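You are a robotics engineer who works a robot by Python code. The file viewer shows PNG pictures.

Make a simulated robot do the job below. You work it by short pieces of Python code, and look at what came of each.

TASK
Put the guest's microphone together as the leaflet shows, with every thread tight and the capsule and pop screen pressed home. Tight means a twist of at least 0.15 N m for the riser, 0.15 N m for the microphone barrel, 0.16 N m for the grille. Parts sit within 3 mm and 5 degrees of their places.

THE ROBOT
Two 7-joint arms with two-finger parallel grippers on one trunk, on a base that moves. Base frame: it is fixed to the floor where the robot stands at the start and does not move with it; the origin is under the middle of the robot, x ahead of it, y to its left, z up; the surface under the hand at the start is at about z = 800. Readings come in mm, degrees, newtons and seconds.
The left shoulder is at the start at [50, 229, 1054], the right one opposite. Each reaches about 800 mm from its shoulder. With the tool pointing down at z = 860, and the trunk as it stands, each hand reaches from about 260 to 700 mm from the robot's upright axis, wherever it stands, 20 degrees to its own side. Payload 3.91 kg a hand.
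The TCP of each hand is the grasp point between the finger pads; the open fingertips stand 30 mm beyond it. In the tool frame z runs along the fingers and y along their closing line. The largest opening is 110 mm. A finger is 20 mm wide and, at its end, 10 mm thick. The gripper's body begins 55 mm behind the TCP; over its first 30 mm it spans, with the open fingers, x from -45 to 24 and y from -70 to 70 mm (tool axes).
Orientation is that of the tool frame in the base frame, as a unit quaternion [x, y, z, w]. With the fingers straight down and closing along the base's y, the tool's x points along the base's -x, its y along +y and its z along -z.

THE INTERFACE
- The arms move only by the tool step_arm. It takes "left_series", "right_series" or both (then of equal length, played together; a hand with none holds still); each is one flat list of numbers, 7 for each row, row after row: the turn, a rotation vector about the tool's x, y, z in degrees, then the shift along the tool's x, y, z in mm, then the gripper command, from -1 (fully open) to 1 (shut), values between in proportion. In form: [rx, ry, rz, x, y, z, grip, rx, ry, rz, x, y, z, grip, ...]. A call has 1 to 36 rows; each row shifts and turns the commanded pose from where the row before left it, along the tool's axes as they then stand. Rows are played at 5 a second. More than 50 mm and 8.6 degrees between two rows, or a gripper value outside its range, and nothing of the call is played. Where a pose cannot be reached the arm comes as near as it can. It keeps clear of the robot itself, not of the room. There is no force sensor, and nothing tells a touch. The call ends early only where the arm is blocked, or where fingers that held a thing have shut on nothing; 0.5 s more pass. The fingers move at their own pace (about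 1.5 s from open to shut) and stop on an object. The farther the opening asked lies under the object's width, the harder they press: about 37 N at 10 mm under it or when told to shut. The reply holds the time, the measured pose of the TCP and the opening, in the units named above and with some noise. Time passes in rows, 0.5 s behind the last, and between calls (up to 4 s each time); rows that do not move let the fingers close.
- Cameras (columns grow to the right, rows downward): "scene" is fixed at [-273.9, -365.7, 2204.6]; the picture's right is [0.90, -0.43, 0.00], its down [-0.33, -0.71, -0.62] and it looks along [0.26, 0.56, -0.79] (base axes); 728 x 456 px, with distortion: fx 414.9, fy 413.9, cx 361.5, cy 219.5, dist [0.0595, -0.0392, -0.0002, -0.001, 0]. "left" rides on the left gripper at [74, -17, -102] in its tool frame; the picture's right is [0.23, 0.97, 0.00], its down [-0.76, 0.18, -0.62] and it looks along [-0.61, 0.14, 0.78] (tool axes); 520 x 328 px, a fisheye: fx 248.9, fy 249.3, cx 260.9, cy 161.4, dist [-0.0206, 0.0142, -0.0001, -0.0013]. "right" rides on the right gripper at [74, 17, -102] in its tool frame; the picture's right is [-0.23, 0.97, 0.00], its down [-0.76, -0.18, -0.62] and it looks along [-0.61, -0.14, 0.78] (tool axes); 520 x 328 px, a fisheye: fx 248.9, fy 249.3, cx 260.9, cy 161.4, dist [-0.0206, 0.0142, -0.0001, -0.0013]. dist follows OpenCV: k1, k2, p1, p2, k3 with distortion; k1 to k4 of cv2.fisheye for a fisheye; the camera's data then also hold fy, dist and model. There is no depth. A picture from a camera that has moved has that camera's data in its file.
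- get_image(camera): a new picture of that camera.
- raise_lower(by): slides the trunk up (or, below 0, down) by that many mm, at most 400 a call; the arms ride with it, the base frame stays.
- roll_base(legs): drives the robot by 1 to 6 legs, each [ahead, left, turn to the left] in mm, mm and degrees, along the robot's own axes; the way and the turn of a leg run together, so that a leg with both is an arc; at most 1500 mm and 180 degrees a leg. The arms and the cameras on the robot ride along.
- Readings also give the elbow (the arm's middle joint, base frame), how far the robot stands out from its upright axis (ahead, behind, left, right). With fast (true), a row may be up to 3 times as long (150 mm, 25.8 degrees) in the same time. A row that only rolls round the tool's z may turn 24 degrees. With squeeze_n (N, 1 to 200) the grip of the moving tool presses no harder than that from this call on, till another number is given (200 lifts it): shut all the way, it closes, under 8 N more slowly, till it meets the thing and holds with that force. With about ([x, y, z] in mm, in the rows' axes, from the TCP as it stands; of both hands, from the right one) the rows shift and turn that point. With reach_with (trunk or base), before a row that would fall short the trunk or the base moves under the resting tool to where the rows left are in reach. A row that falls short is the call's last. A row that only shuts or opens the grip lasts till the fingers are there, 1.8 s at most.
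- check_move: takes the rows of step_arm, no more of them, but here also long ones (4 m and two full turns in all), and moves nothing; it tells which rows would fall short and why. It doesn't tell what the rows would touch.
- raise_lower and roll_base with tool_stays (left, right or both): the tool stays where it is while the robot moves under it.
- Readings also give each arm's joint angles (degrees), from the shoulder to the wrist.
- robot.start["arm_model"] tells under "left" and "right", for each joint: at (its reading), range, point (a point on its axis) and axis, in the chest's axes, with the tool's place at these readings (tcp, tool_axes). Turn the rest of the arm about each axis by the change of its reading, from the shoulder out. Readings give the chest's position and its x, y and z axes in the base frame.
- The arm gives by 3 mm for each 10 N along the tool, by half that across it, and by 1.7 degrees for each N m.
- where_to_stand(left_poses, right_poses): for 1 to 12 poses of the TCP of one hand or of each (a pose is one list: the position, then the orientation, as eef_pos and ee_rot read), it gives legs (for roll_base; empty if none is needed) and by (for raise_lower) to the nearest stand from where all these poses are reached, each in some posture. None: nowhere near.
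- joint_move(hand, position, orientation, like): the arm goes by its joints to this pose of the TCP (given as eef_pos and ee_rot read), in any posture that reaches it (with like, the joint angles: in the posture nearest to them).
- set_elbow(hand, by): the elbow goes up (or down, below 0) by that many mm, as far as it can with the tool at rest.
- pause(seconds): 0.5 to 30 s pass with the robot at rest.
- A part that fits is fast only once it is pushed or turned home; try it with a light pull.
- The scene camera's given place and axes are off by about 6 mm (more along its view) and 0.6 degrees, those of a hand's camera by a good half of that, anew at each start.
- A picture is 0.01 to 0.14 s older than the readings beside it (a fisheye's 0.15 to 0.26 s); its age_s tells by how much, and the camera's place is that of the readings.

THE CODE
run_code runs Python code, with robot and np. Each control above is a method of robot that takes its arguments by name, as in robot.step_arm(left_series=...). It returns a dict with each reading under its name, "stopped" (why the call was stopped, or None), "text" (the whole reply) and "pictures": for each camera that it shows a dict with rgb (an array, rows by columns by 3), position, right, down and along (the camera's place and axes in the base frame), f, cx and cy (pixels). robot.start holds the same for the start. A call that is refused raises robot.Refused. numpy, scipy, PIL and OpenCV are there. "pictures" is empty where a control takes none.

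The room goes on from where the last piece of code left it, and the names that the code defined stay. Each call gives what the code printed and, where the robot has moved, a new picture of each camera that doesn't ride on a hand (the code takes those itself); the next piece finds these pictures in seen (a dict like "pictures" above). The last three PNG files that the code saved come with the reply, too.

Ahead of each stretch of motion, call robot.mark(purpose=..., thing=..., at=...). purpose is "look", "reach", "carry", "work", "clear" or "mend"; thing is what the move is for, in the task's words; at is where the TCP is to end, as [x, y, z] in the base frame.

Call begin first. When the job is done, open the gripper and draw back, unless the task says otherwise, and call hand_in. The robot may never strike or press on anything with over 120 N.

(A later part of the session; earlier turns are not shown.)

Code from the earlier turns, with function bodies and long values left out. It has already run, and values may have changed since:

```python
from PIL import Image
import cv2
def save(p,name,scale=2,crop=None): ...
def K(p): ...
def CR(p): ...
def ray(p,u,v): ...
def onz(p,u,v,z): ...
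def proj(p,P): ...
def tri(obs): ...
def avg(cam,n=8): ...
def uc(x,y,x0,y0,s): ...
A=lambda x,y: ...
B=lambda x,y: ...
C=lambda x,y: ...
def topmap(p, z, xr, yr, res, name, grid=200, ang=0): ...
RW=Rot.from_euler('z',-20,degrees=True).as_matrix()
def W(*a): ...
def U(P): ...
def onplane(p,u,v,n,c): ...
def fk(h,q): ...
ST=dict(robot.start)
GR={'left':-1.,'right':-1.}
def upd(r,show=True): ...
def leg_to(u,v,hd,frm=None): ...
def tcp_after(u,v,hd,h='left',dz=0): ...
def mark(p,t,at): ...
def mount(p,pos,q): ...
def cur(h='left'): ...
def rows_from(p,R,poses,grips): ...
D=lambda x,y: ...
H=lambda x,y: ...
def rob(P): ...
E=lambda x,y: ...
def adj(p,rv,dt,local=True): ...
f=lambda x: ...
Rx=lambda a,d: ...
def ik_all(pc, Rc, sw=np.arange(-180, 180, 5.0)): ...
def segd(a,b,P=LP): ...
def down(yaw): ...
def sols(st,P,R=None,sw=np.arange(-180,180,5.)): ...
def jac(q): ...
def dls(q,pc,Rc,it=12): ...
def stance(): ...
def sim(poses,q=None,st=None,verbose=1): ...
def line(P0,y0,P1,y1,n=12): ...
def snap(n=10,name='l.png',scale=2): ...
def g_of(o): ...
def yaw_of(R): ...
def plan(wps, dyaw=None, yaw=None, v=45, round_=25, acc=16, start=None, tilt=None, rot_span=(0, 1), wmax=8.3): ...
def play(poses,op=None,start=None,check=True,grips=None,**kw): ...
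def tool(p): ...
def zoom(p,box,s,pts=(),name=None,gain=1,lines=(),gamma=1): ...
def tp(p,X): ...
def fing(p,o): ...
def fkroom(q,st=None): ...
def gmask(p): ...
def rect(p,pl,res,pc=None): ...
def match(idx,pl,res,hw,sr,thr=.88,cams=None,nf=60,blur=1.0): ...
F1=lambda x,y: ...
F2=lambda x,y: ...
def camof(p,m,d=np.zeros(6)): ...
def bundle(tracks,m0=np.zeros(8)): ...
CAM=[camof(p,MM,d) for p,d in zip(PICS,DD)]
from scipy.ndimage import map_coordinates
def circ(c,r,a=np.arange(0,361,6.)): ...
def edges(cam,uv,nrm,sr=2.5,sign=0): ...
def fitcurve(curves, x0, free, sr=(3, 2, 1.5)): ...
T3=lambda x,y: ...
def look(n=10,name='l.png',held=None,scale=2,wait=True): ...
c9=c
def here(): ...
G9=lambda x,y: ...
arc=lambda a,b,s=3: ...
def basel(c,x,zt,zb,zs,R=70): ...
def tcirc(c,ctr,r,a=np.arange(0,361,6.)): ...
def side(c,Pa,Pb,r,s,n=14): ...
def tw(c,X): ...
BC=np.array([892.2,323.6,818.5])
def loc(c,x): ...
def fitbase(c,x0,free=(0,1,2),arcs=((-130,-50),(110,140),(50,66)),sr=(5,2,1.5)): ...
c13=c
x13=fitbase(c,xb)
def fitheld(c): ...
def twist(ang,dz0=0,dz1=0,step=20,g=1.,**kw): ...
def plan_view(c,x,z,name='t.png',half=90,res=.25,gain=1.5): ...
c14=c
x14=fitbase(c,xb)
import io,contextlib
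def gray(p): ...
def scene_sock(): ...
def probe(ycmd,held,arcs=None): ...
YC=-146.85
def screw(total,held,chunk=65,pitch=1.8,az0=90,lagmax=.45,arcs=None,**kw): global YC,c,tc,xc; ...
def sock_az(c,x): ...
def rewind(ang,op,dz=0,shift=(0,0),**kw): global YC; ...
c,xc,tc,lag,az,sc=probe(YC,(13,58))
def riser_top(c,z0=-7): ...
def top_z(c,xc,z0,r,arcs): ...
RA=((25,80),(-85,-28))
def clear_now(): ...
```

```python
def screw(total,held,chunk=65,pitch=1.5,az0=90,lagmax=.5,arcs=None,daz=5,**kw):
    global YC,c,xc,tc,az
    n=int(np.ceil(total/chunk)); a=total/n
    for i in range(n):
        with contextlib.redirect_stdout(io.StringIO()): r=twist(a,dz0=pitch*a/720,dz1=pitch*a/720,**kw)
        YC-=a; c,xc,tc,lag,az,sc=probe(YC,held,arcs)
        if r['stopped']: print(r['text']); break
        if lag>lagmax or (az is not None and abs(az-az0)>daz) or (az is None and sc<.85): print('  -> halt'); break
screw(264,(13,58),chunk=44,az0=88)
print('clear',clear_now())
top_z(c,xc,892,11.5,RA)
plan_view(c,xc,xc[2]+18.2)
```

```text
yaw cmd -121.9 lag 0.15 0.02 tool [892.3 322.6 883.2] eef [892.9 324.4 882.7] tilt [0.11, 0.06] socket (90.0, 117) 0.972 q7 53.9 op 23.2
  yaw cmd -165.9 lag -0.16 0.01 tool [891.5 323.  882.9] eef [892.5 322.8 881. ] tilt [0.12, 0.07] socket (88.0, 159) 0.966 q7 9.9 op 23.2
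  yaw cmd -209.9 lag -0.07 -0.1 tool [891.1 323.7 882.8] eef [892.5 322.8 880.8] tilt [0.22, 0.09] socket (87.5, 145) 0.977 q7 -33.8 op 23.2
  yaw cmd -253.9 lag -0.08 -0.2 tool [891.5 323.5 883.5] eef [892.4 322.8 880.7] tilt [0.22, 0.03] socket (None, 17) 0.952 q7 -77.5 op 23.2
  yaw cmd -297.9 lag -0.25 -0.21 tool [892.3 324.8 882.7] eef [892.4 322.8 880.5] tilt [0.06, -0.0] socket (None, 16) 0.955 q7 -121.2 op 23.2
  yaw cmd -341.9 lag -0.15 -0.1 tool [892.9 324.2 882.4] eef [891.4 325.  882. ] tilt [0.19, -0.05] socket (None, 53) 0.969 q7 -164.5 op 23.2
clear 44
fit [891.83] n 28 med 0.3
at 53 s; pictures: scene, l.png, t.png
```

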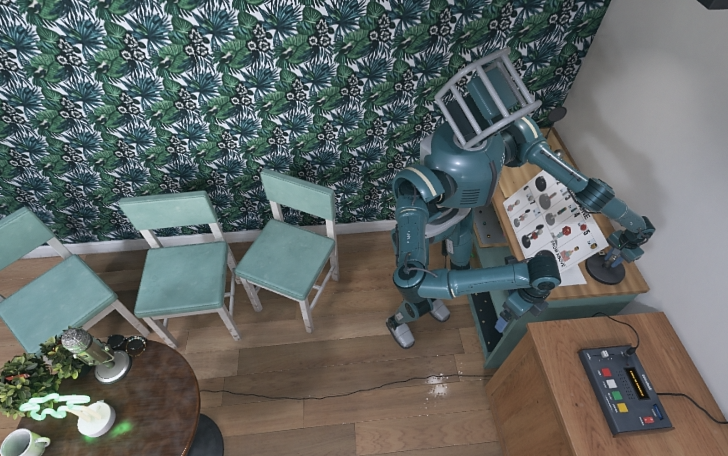

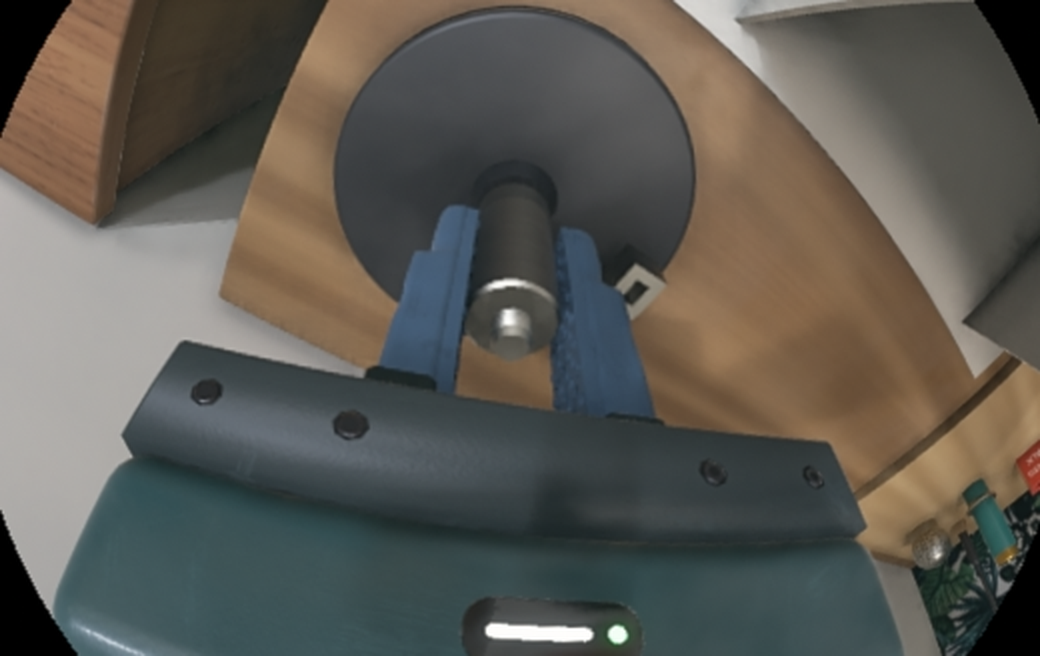

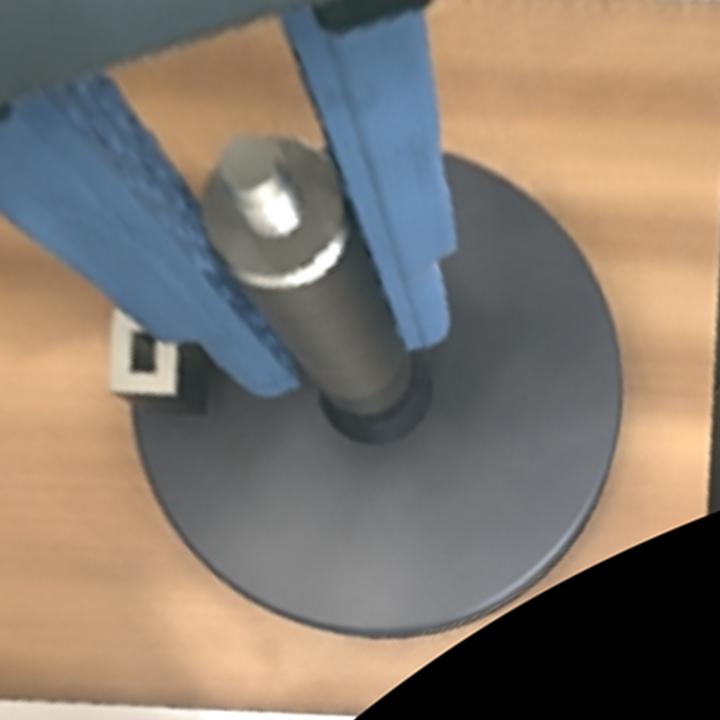

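```python
rewind(330,38)
c,xc,tc,lag,az,sc=probe(YC,(13,58)); top_z(c,xc,892,11.5,RA); print('clear',clear_now())
assert clear_now()>18
screw(180,(13,58),chunk=45,az0=89)
print('clear',clear_now())
top_z(c,xc,891.5,11.5,RA)
plan_view(c,xc,xc[2]+18.2)
```

```text
t 58.6 stopped None | L tcp room [891.5 323.8 881.9] open 23.0 q [84.5, -10.3, 117.4, 73.8, 87.1, 61.4, 163.7] elbow [ 626.3  326.1 1216.1] | base room [280.8 529.5] -59.5 chest [ 281.4  533.2 1253.2] out [546.0, 295.0, 475.0, 503.0]
  yaw cmd -11.9 lag 0.08 0.16 tool [892.1 324.2 883.3] eef [891.5 323.8 881.9] tilt [0.01, 0.1] socket (90.5, 87) 0.977 q7 163.7 op 23.0
fit [891.69] n 28 med 0.5
clear 28
  yaw cmd -56.9 lag -0.15 -0.08 tool [892.5 324.2 883.1] eef [891.6 325.4 882.6] tilt [0.13, 0.0] socket (87.5, 80) 0.981 q7 118.4 op 23.0
  yaw cmd -101.9 lag -0.06 -0.15 tool [892.8 323.9 882.9] eef [892.6 324.9 883.4] tilt [0.21, 0.02] socket (87.0, 79) 0.969 q7 73.8 op 23.0
  yaw cmd -146.9 lag -0.24 -0.06 tool [892.9 323.6 882.6] eef [894.4 324.5 882.7] tilt [0.07, 0.04] socket (87.0, 137) 0.965 q7 28.8 op 23.0
  yaw cmd -191.9 lag -0.18 -0.2 tool [892.5 323.2 882.3] eef [893.2 323.4 882. ] tilt [0.05, -0.07] socket (87.0, 151) 0.975 q7 -15.8 op 23.0
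clear 35
fit [890.69] n 27 med 0.11
at 63 s; pictures: scene, l.png, t.png
```

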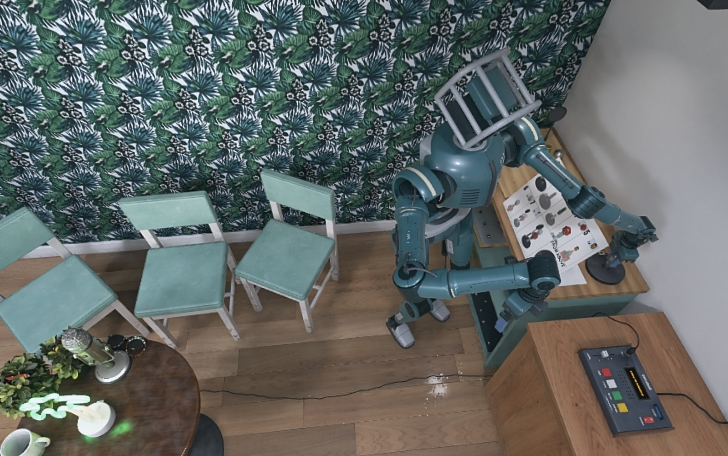

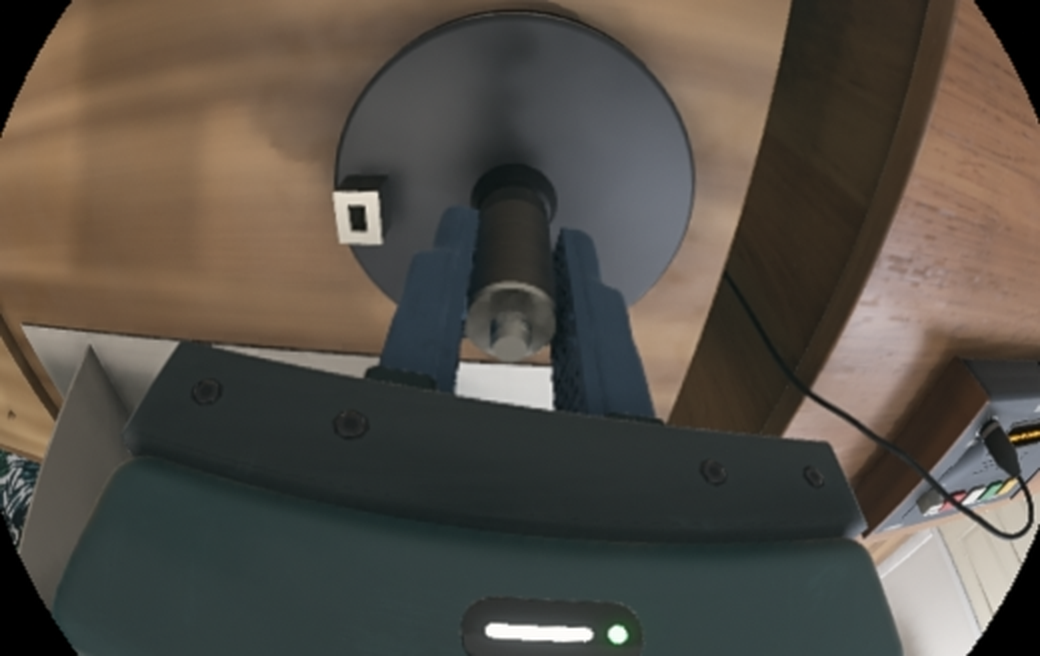

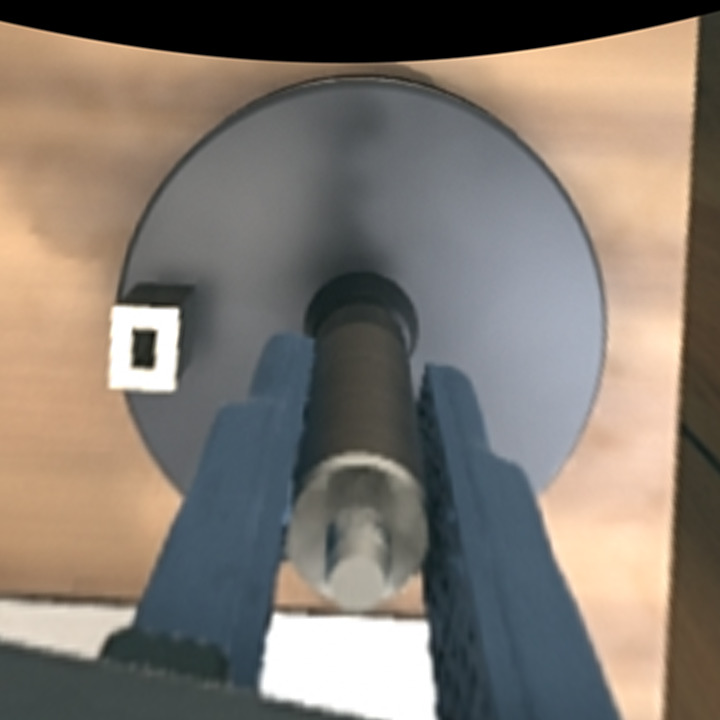

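```python
screw(150,(13,58),chunk=38,az0=88)
print('clear',clear_now())
top_z(c,xc,890.5,11.5,RA)
plan_view(c,xc,xc[2]+18.2)
```

```text
yaw cmd -229.4 lag -0.14 -0.13 tool [892.2 323.1 882.2] eef [894.5 322.7 880.9] tilt [0.06, 0.03] socket (87.0, 67) 0.981 q7 -53.2 op 23.0
  yaw cmd -266.9 lag -0.38 -0.24 tool [891.9 322.9 882.3] eef [892.8 322.  881.1] tilt [0.06, 0.06] socket (None, 16) 0.974 q7 -90.6 op 23.0
  yaw cmd -304.4 lag -0.22 -0.37 tool [891.6 323.5 882. ] eef [891.8 322.9 881. ] tilt [-0.05, 0.04] socket (None, 15) 0.972 q7 -127.6 op 23.0
  yaw cmd -341.9 lag -0.1 -0.1 tool [891.7 324.  881.9] eef [891.2 324.  879.4] tilt [-0.08, 0.07] socket (87.5, 49) 0.968 q7 -164.7 op 23.0
clear 42
fit [890.36] n 27 med 0.42
at 68 s; pictures: scene, l.png, t.png
```

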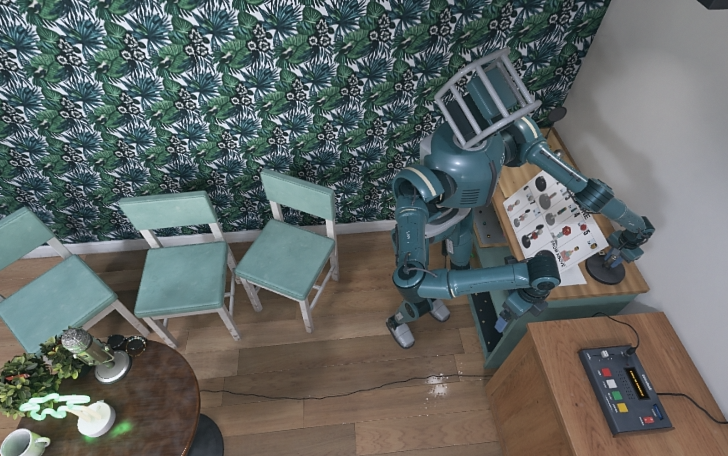

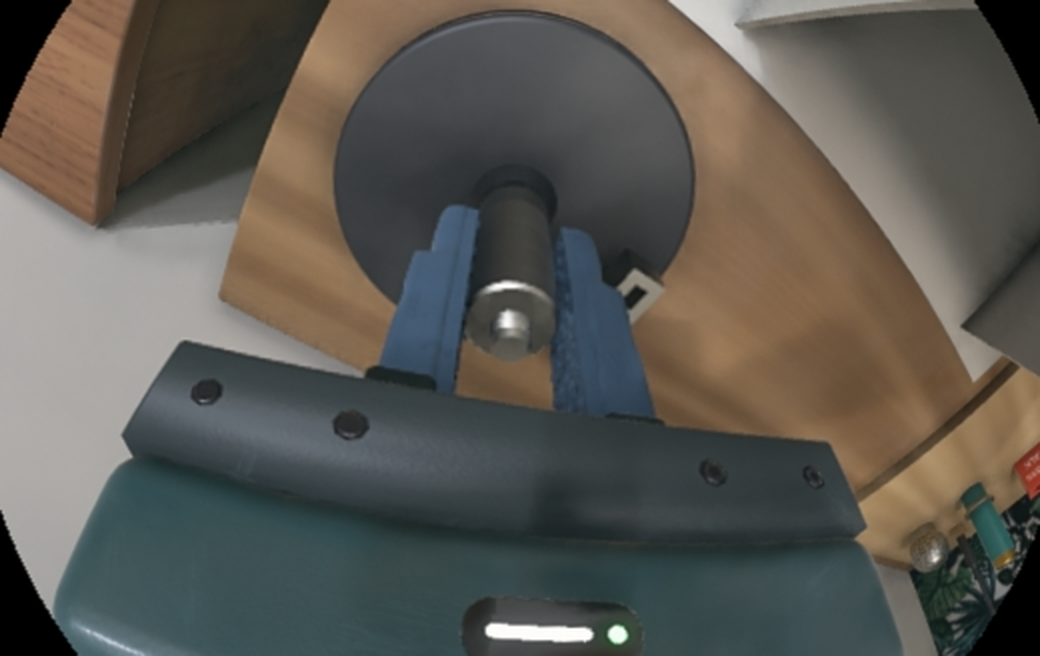

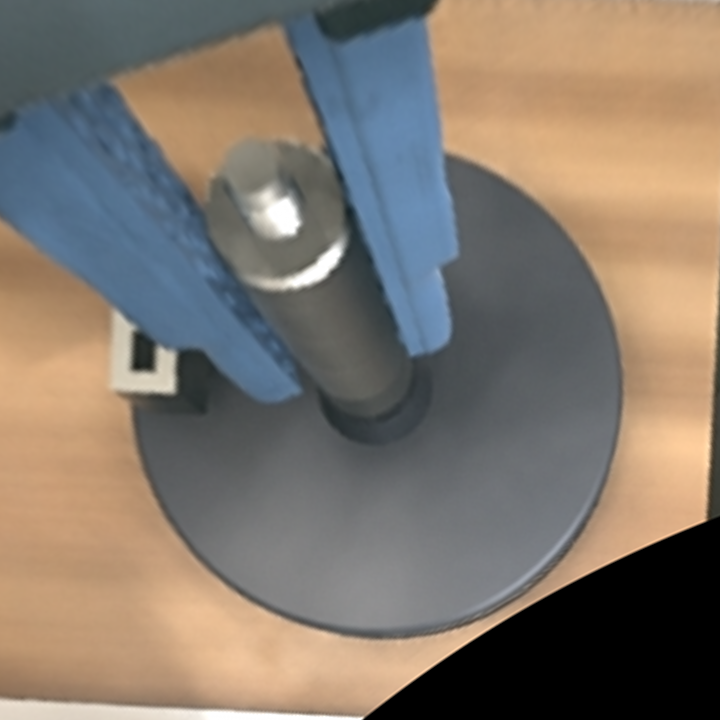

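```python
rewind(330,38)
c,xc,tc,lag,az,sc=probe(YC,(13,58)); top_z(c,xc,890.4,11.5,RA); print('clear',clear_now())
assert clear_now()>18
screw(200,(13,58),chunk=34,az0=89)
print('clear',clear_now())
top_z(c,xc,890,11.5,RA)
plan_view(c,xc,xc[2]+18.2)
```

```text
t 72.7 stopped None | L tcp room [891.2 324.9 879.2] open 23.0 q [84.2, -9.9, 117.8, 73.2, 87.1, 61.1, 163.8] elbow [ 628.5  324.8 1215.2] | base room [280.8 529.5] -59.5 chest [ 283.   533.5 1254. ] out [546.0, 295.0, 475.0, 503.0]
  yaw cmd -11.9 lag 0.01 0.05 tool [892.3 324.2 880.2] eef [891.2 324.9 879.2] tilt [-0.06, 0.15] socket (90.5, 95) 0.975 q7 163.8 op 23.0
fit [889.83] n 28 med 0.45
clear 27
  yaw cmd -45.2 lag -0.12 -0.07 tool [892.5 324.  880. ] eef [891.4 325.4 879.1] tilt [0.08, 0.07] socket (87.0, 88) 0.982 q7 130.3 op 23.0
  yaw cmd -78.5 lag -0.19 -0.08 tool [892.6 323.9 879.8] eef [893.  324.6 879.1] tilt [-0.04, -0.05] socket (87.0, 76) 0.943 q7 96.9 op 23.0
  yaw cmd -111.9 lag -0.15 -0.14 tool [892.7 323.7 879.9] eef [893.7 324.3 878.9] tilt [0.13, -0.05] socket (86.5, 90) 0.935 q7 63.7 op 23.0
  yaw cmd -145.2 lag -0.09 -0.11 tool [892.8 323.2 879.6] eef [894.1 323.9 878.7] tilt [0.13, 0.21] socket (86.5, 141) 0.963 q7 30.6 op 23.0
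  yaw cmd -178.5 lag 0.02 -0.01 tool [892.4 323.3 879.3] eef [893.2 324.6 879. ] tilt [0.08, 0.07] socket (87.0, 153) 0.97 q7 -2.4 op 23.0
  yaw cmd -211.9 lag -0.11 -0.1 tool [892.  323.4 879.4] eef [893.1 324.  878.9] tilt [0.01, -0.02] socket (87.0, 145) 0.976 q7 -35.8 op 23.0
clear 32
fit [889.61] n 27 med 0.31
at 78 s; pictures: scene, l.png, t.png
```

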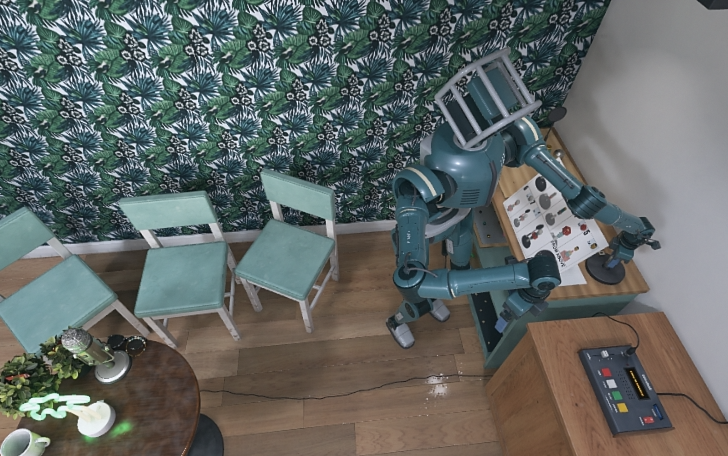

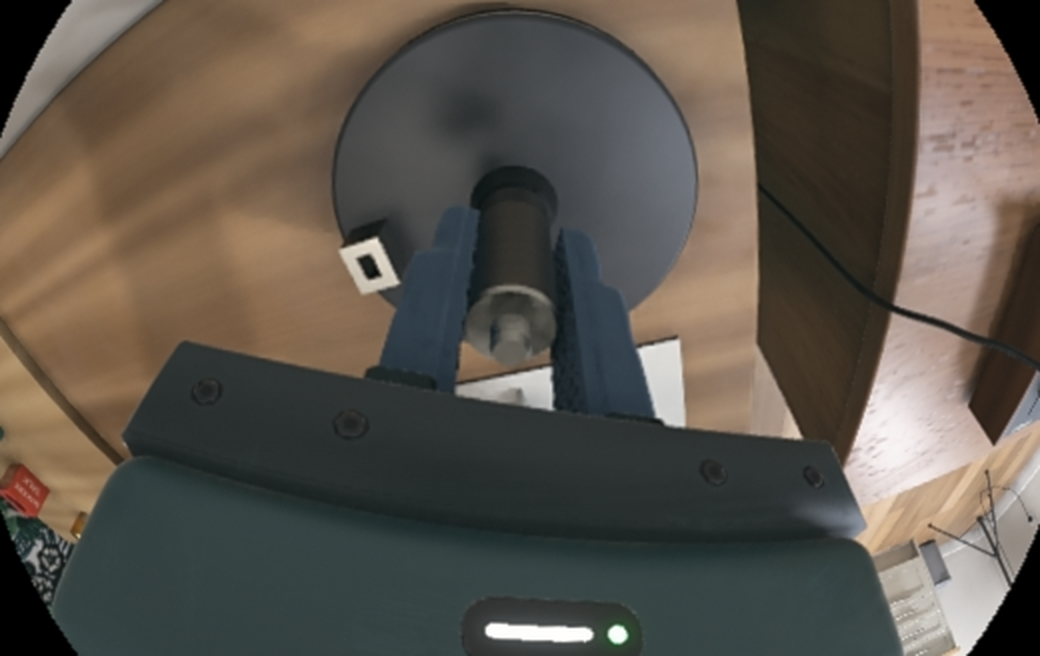

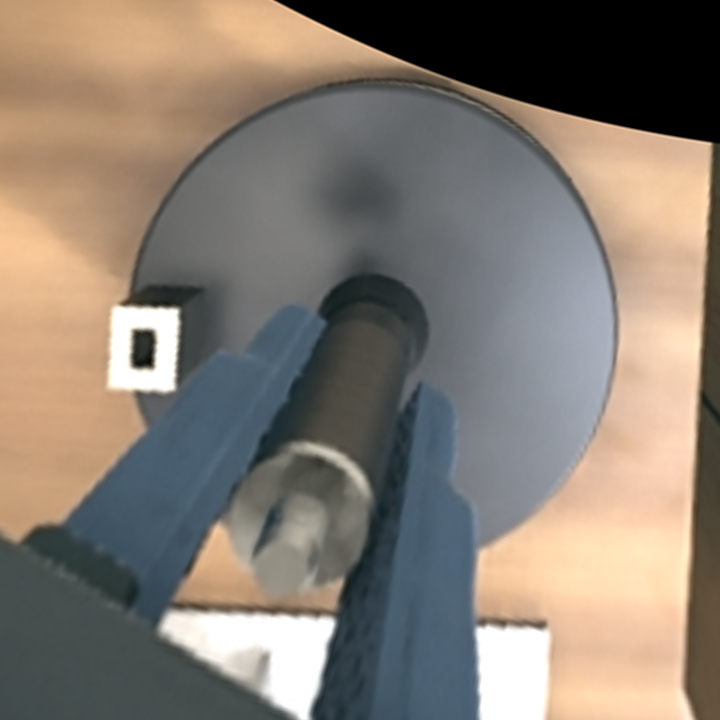

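```python
def quiet(f,*a,**k):
    with contextlib.redirect_stdout(io.StringIO()): return f(*a,**k)
for i in range(13,len(CAM)):
    cc=CAM[i]; x=quiet(fitbase,cc,[*BC,69.1,802]); t=U(cc['tool'][0])-(x[:3]-BC)
    z0=np.interp(i,[13,18,26,35,len(CAM)-1],[894.3,893,891.6,890.2,889.5])
    z=quiet(top_z,cc,x,z0,11.5,RA)
    h=quiet(fitcurve,[(cc,lambda x:tcirc(cc,x[:3],11.5,arc(85,140,4))),(cc,lambda x:tcirc(cc,x[:3],11.5,arc(195,250,4)))],[0,0,t[2]-z],(1,2))
    print(i,round(yaw_of(cc['tool'][1])),t.round(2).tolist(),round(z,2),round(h[2],2))
Image.fromarray(np.hstack([zoom(CAM[i],(220,65,295,190),8,gain=2.2) for i in (15,len(CAM)-1)])).save('l.png')
```

```text
13 -12 [892.57, 324.07, 888.09] 894.31 -6.09
14 -147 [892.56, 323.18, 887.35] 894.47 -6.07
15 148 [891.87, 323.38, 887.04] 893.88 -6.82
16 83 [892.09, 323.68, 886.91] 893.05 -6.12
17 18 [892.25, 324.08, 886.64] 893.07 -5.94
18 -12 [893.3, 323.88, 883.69] 892.97 -7.99
19 -78 [893.17, 322.67, 883.19] 892.53 -8.39
20 -122 [892.27, 322.64, 883.19] 892.29 -8.16
21 194 [891.49, 323.03, 882.9] 892.35 -8.6
22 150 [891.12, 323.75, 882.76] 892.35 -8.6
23 106 [891.52, 323.51, 883.45] 892.33 -8.35
24 62 [892.31, 324.77, 882.66] 892.28 -8.05
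25 18 [892.94, 324.23, 882.39] 891.82 -8.14
26 -12 [892.1, 324.24, 883.29] 891.76 -8.63
27 -57 [892.55, 324.17, 883.08] 891.94 -8.87
28 -102 [892.78, 323.88, 882.86] 890.96 -8.51
29 -147 [892.9, 323.56, 882.62] 891.27 -8.58
30 168 [892.52, 323.18, 882.26] 890.68 -8.81
31 131 [892.2, 323.1, 882.23] 890.8 -8.94
32 93 [891.93, 322.9, 882.35] 890.45 -8.96
33 55 [891.6, 323.5, 882.04] 890.6 -8.86
34 18 [891.74, 324.02, 881.9] 890.37 -8.63
35 -12 [892.27, 324.17, 880.22] 889.83 -9.78
36 -45 [892.54, 324.01, 880.03] 889.72 -9.87
37 -79 [892.56, 323.86, 879.76] 890.04 -10.5
38 -112 [892.69, 323.73, 879.87] 889.39 -10.01
39 -145 [892.8, 323.21, 879.58] 890.04 -9.84
40 182 [892.37, 323.27, 879.32] 889.31 -9.84
41 148 [892.0, 323.42, 879.36] 889.64 -10.06
at 78 s; pictures: l.png
```

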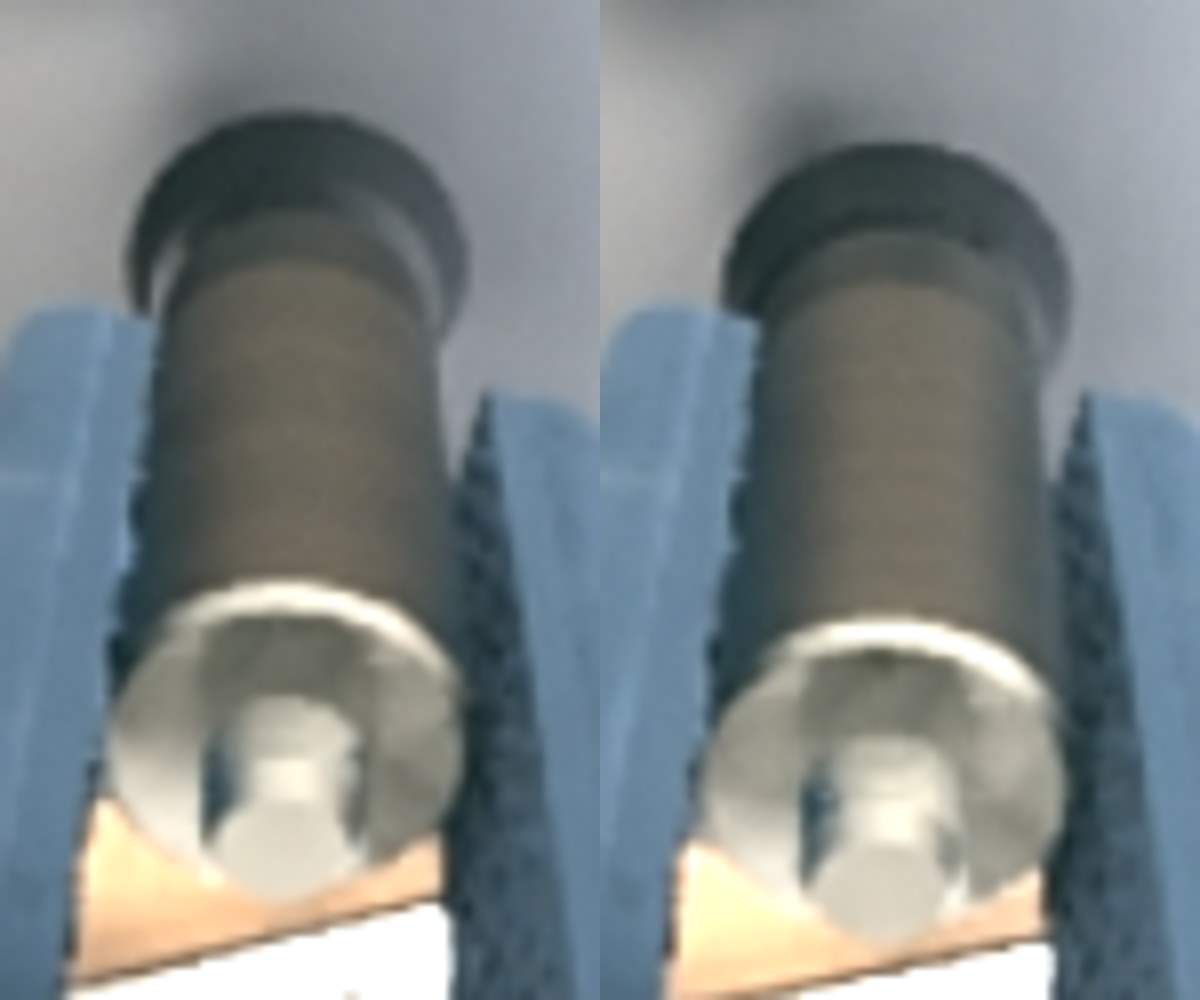

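```python
screw(130,(13,58),chunk=44,az0=88)
print('clear',clear_now())
top_z(c,xc,889.3,11.5,RA)
plan_view(c,xc,xc[2]+18.2)
```

```text
yaw cmd -255.2 lag -0.11 -0.17 tool [892.1 322.4 880. ] eef [893.  322.6 878.2] tilt [0.13, 0.12] socket (None, 25) 0.935 q7 -78.7 op 23.0
  yaw cmd -298.5 lag -0.1 -0.16 tool [891.9 324.  879.1] eef [891.6 322.8 879.4] tilt [-0.12, 0.04] socket (None, 8) 0.934 q7 -122.0 op 23.1
  yaw cmd -341.9 lag -0.11 -0.1 tool [892.2 324.1 878.8] eef [891.4 323.7 877.5] tilt [-0.08, 0.22] socket (87.0, 46) 0.963 q7 -164.7 op 23.2
clear 40
fit [889.49] n 25 med 0.54
at 81 s; pictures: scene, l.png, t.png
```

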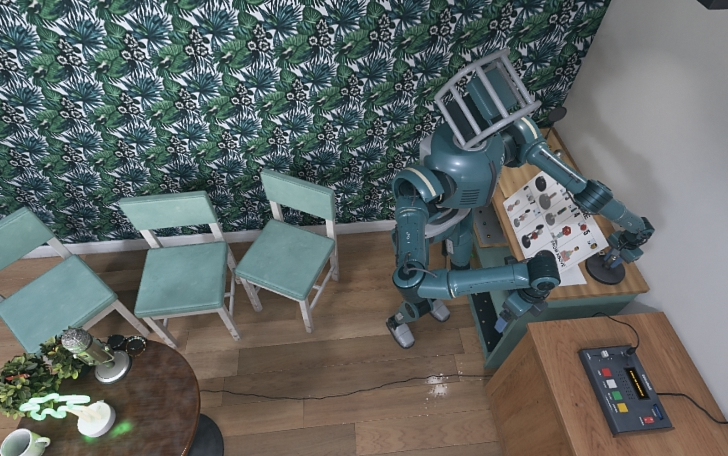

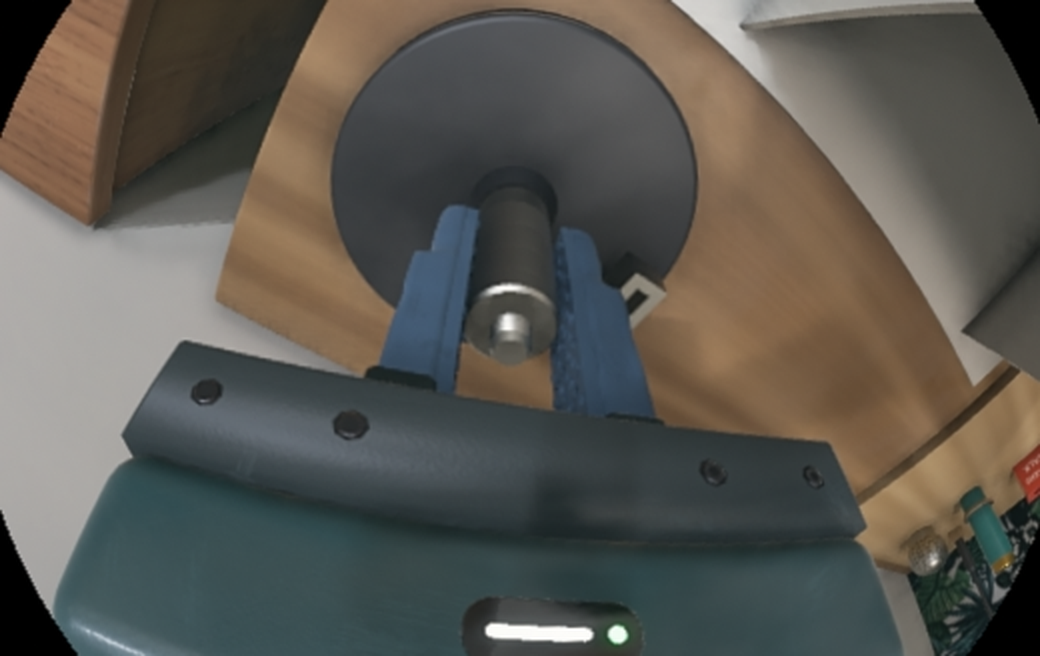

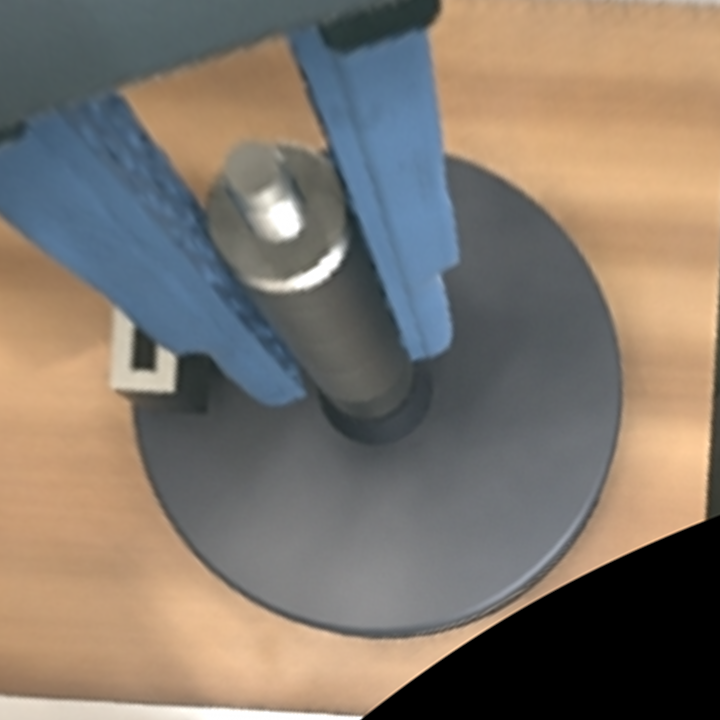

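```python
n=len(CAM)
def edge_v(cc,u0,u1,v0,v1):
    g=cc['rgb'][:,u0:u1+1].mean(1); v=np.arange(v0,v1,.02)
    I=lambda v:np.stack([map_coordinates(g[:,k],[v],order=3) for k in range(3)],1)
    d=np.linalg.norm(I(v+.5)-I(v-.5),axis=1); return round(float(v[d.argmax()]),2)
for i in range(26,n): print(i,round(yaw_of(CAM[i]['tool'][1])),edge_v(CAM[i],253,257,177,185),edge_v(CAM[i],240,241,170,180),edge_v(CAM[i],270,271,170,180))
Image.fromarray(np.vstack([np.hstack([zoom(CAM[i],(228,78,284,188),6,gain=2.) for i in ii]) for ii in ((35,38,41,42),(43,44,34,25))])).save('l.png')
```

```text
26 -12 180.36 173.96 173.82
27 -57 180.42 174.94 173.92
28 -102 183.06 174.44 173.48
29 -147 180.48 174.14 174.54
30 168 181.74 179.24 172.88
31 131 180.42 174.8 173.9
32 93 180.4 174.66 174.44
33 55 180.24 174.76 173.76
34 18 180.38 173.8 172.9
35 -12 181.82 176.16 175.32
36 -45 181.78 176.3 175.44
37 -79 182.34 176.72 176.5
38 -112 184.98 176.38 176.58
39 -145 182.82 176.38 175.68
40 182 183.48 176.62 176.48
41 148 184.98 176.38 175.14
42 105 182.6 176.42 176.1
43 61 182.64 176.36 176.46
44 18 182.36 175.48 176.56
at 81 s; pictures: l.png
```

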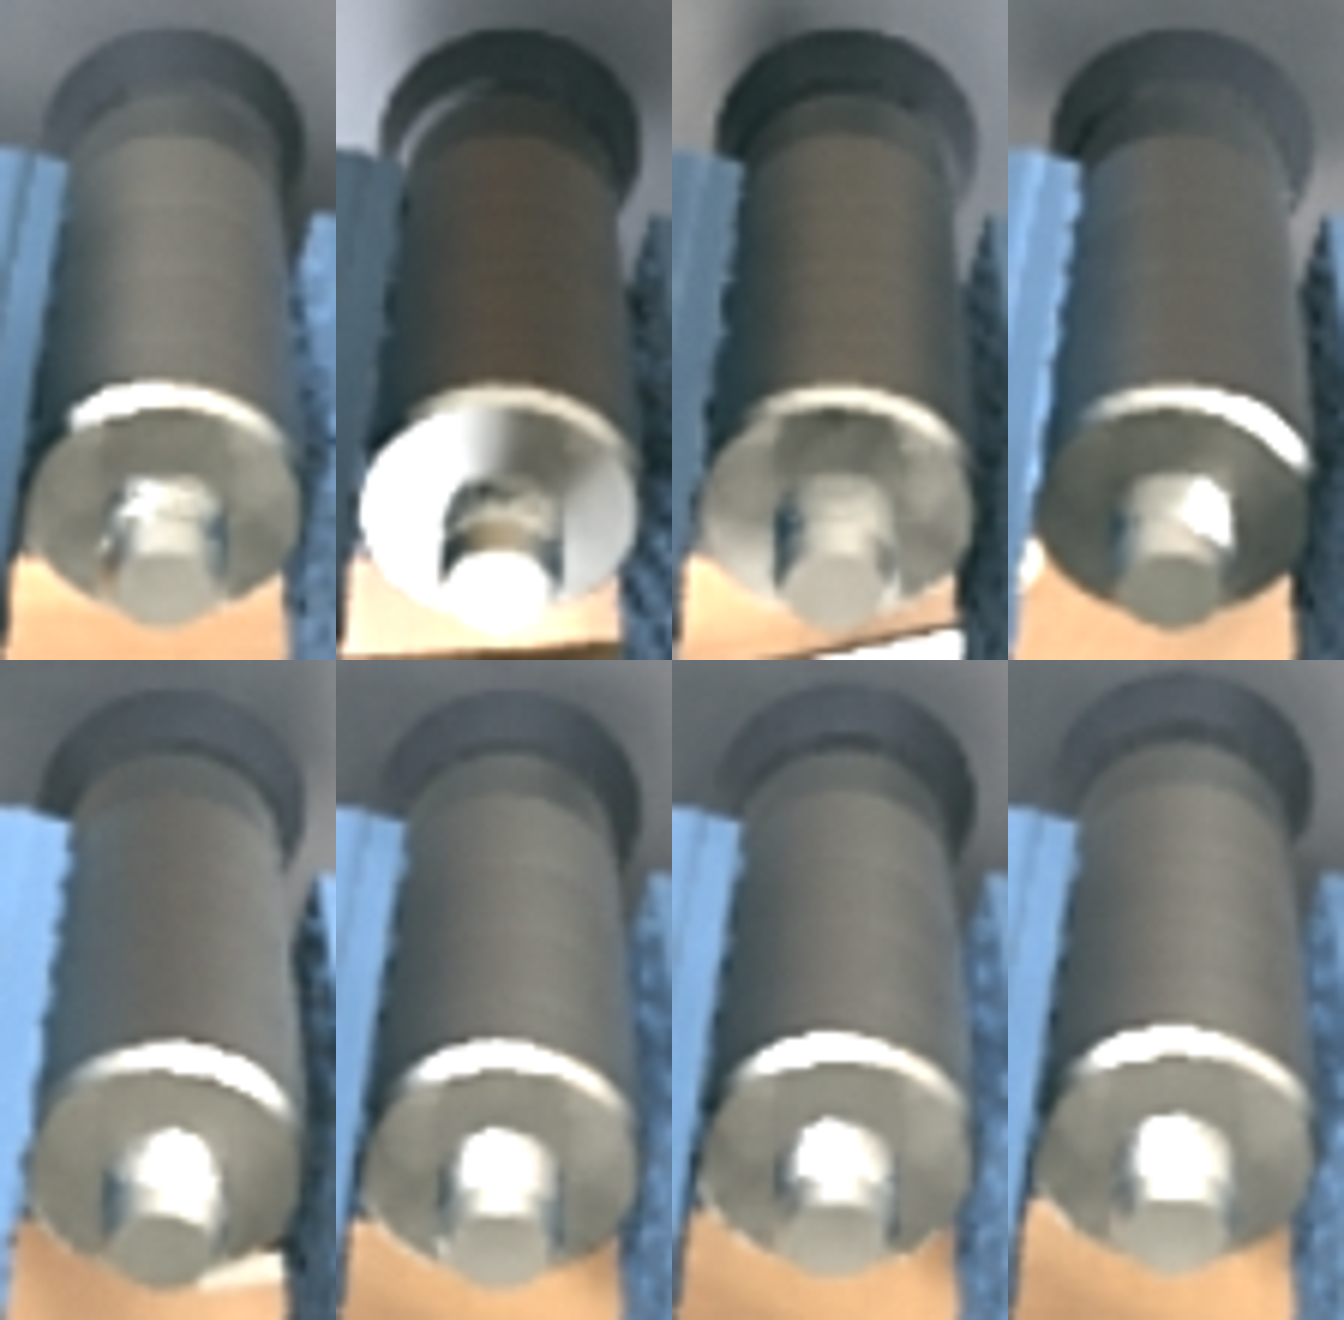

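```python
def hp(cc,box,s=1.6):
    g=np.log(gray(cc)+3); g=cv2.GaussianBlur(g,(0,0),.6)-cv2.GaussianBlur(g,(0,0),sigmaX=.6,sigmaY=s); a=g[box[1]:box[3],box[0]:box[2]]
    return a
def tcorr(i,j,box=(245,108,268,138),rm=True):
    a,b=hp(CAM[i],box),hp(CAM[j],box)
    if rm: a=a-a.mean(1,keepdims=True); b=b-b.mean(1,keepdims=True)
    return round(float(np.corrcoef(a.ravel(),b.ravel())[0,1]),2)
for i in range(10,len(CAM)): print(i,tcorr(i-1,i),tcorr(i-1,i,rm=False),end=' | ')
Image.fromarray(np.vstack([np.hstack([cv2.resize((hp(CAM[i],(243,104,270,138))*6000+128).clip(0,255).astype('uint8'),None,fx=5,fy=5,interpolation=cv2.INTER_CUBIC) for i in ii]) for ii in (range(25,35),range(35,45))])).save('l.png')
```

```text
10 0.62 0.67 | 11 0.94 0.98 | 12 0.99 0.99 | 13 0.94 0.97 | 14 0.68 0.9 | 15 0.93 0.97 | 16 0.85 0.95 | 17 0.71 0.88 | 18 -0.09 0.33 | 19 0.8 0.92 | 20 0.79 0.9 | 21 0.81 0.91 | 22 0.82 0.92 | 23 0.77 0.88 | 24 0.84 0.93 | 25 0.83 0.93 | 26 0.44 0.61 | 27 0.63 0.74 | 28 0.58 0.7 | 29 0.6 0.7 | 30 0.65 0.73 | 31 0.69 0.78 | 32 0.51 0.61 | 33 0.7 0.8 | 34 0.81 0.87 | 35 0.23 0.26 | 36 0.6 0.41 | 37 0.57 0.73 | 38 0.58 0.68 | 39 0.54 0.66 | 40 0.63 0.7 | 41 0.61 0.73 | 42 0.61 0.67 | 43 0.42 0.45 | 44 0.4 0.41 |
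at 81 s; pictures: l.png
```

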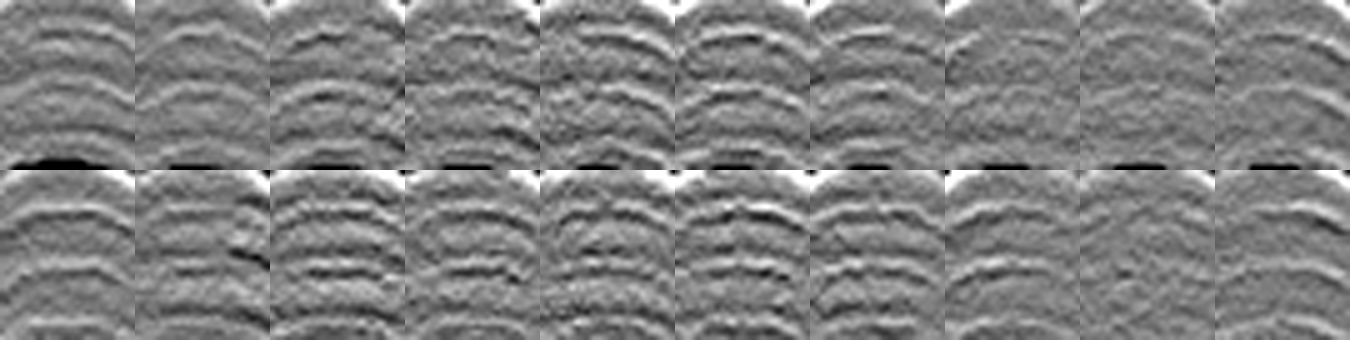

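```python
rewind(330,38,dz=-1.5,squeeze_n=200)
c,xc,tc,lag,az,sc=probe(YC,(13,58)); top_z(c,xc,889,11.5,RA); print('clear',clear_now())
assert clear_now()>18
screw(200,(13,58),chunk=50,az0=89,pitch=0)
print('clear',clear_now())
top_z(c,xc,888.5,11.5,RA)
plan_view(c,xc,xc[2]+18.2)
```

```text
t 86.4 stopped None | L tcp room [891.5 324.2 877.1] open 22.9 q [83.9, -9.8, 117.5, 72.7, 87.1, 61.3, 164.1] elbow [ 629.6  323.2 1213.2] | base room [280.8 529.5] -59.5 chest [ 281.6  532.6 1254.2] out [547.0, 295.0, 476.0, 503.0]
  yaw cmd -11.9 lag -0.07 -0.09 tool [893.4 323.8 879.4] eef [891.5 324.2 877.1] tilt [0.17, 0.26] socket (90.5, 90) 0.975 q7 164.1 op 22.9
fit [888.94] n 29 med 0.46
clear 25
  yaw cmd -61.9 lag 0.15 -0.04 tool [893.2 323.  879.1] eef [891.5 324.3 876.9] tilt [0.2, 0.04] socket (87.0, 75) 0.972 q7 114.1 op 22.9
  yaw cmd -111.9 lag 0.02 0.01 tool [892.3 322.8 879.1] eef [891.5 324.3 876.7] tilt [0.18, -0.11] socket (90.0, 96) 0.925 q7 63.9 op 22.9
  yaw cmd -161.9 lag 0.47 0.47 tool [891.9 323.  878.9] eef [891.4 324.4 876.8] tilt [-0.1, 0.2] socket (87.5, 143) 0.965 q7 14.1 op 23.2
  yaw cmd -211.9 lag 0.73 0.67 tool [891.2 323.7 879.9] eef [892.9 323.4 879.6] tilt [0.19, 0.12] socket (88.0, 147) 0.936 q7 -35.1 op 22.8
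  -> halt
clear 32
fit [888.4] n 27 med 0.32
at 92 s; pictures: scene, l.png, t.png
```

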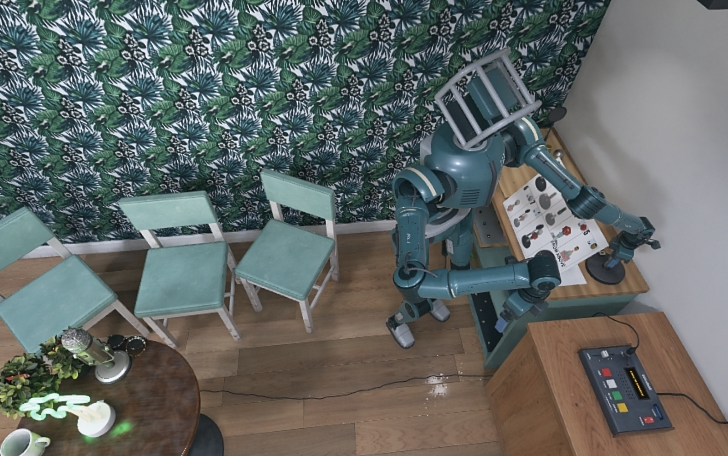

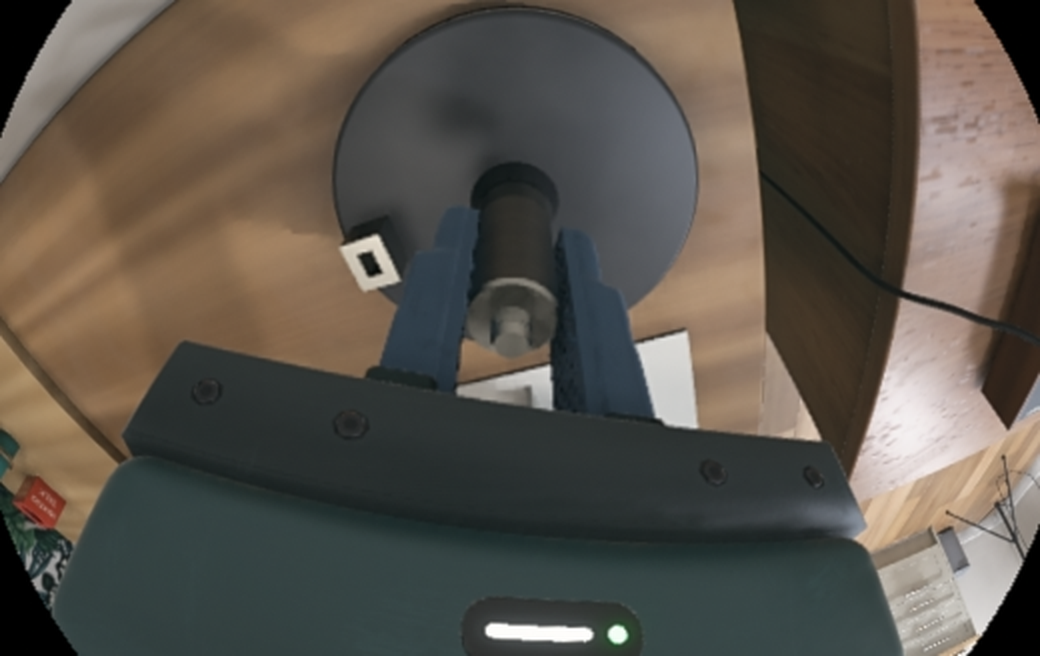

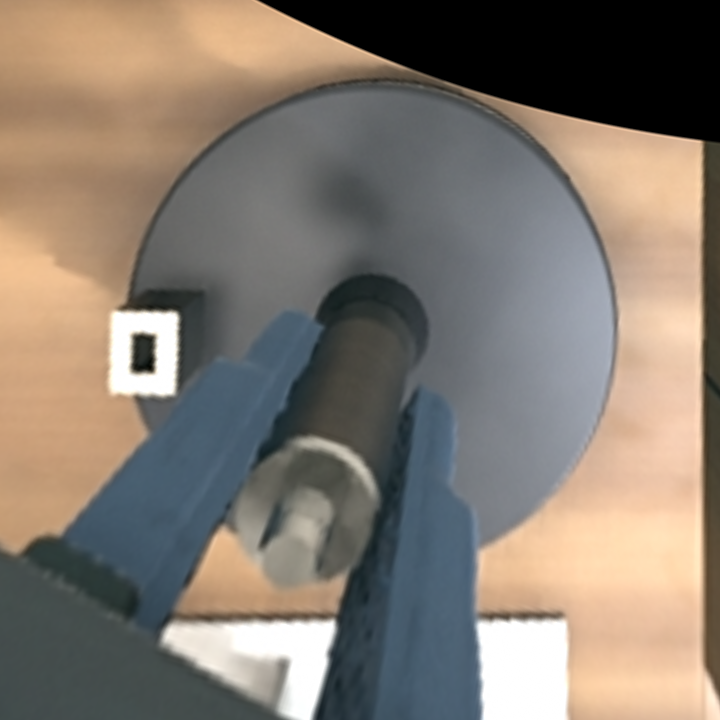

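```python
Image.fromarray(np.hstack([zoom(c9,(420,0,520,130),8,gain=1.5),zoom(CAM[3],(380,0,480,130),8,gain=1.5)])).save('l.png')
E2=lambda x,y:uc(x,y,360,0,6)
X,e=tri([(c9,*H(938,107)),(CAM[1],*E(586,786)),(CAM[2],*E2(586,638)),(CAM[3],*H(828,84))]); print('barrel top',U(X),e)
X,e=tri([(c9,*H(891,159)),(CAM[1],*E(478,797)),(CAM[2],*E2(457,627)),(CAM[3],*H(804,98))]); print('grille ctr',U(X),e)
X,e=tri([(CAM[1],*E(860,968)),(CAM[2],*E2(840,888)),(CAM[3],*H(923,159))]); print('pop ctr',U(X),e)
X,e=tri([(c9,*H(975,152)),(CAM[1],*E(697,747)),(CAM[2],*E2(688,612))]); print('pop sleeve top',U(X),e)
X,e=tri([(c9,*H(948,136)),(CAM[1],*E(645,676)),(CAM[2],*E2(635,527))]); print('pop sleeve bottom',U(X),e)
```

```text
barrel top [855.4 908.8 911.7] [1.2, 2.1, 0.5, 2.8]
grille ctr [935.5 924.6 843.8] [0.8, 1.1, 1.9, 1.6]
pop ctr [ 906.1 1029.2  999.8] [2.8, 1.3, 1.5]
pop sleeve top [ 904.3 1024.3  874.5] [3.3, 0.9, 2.9]
pop sleeve bottom [ 903.8 1023.3  828.9] [1.6, 1.3, 2.3]
at 92 s; pictures: l.png
```

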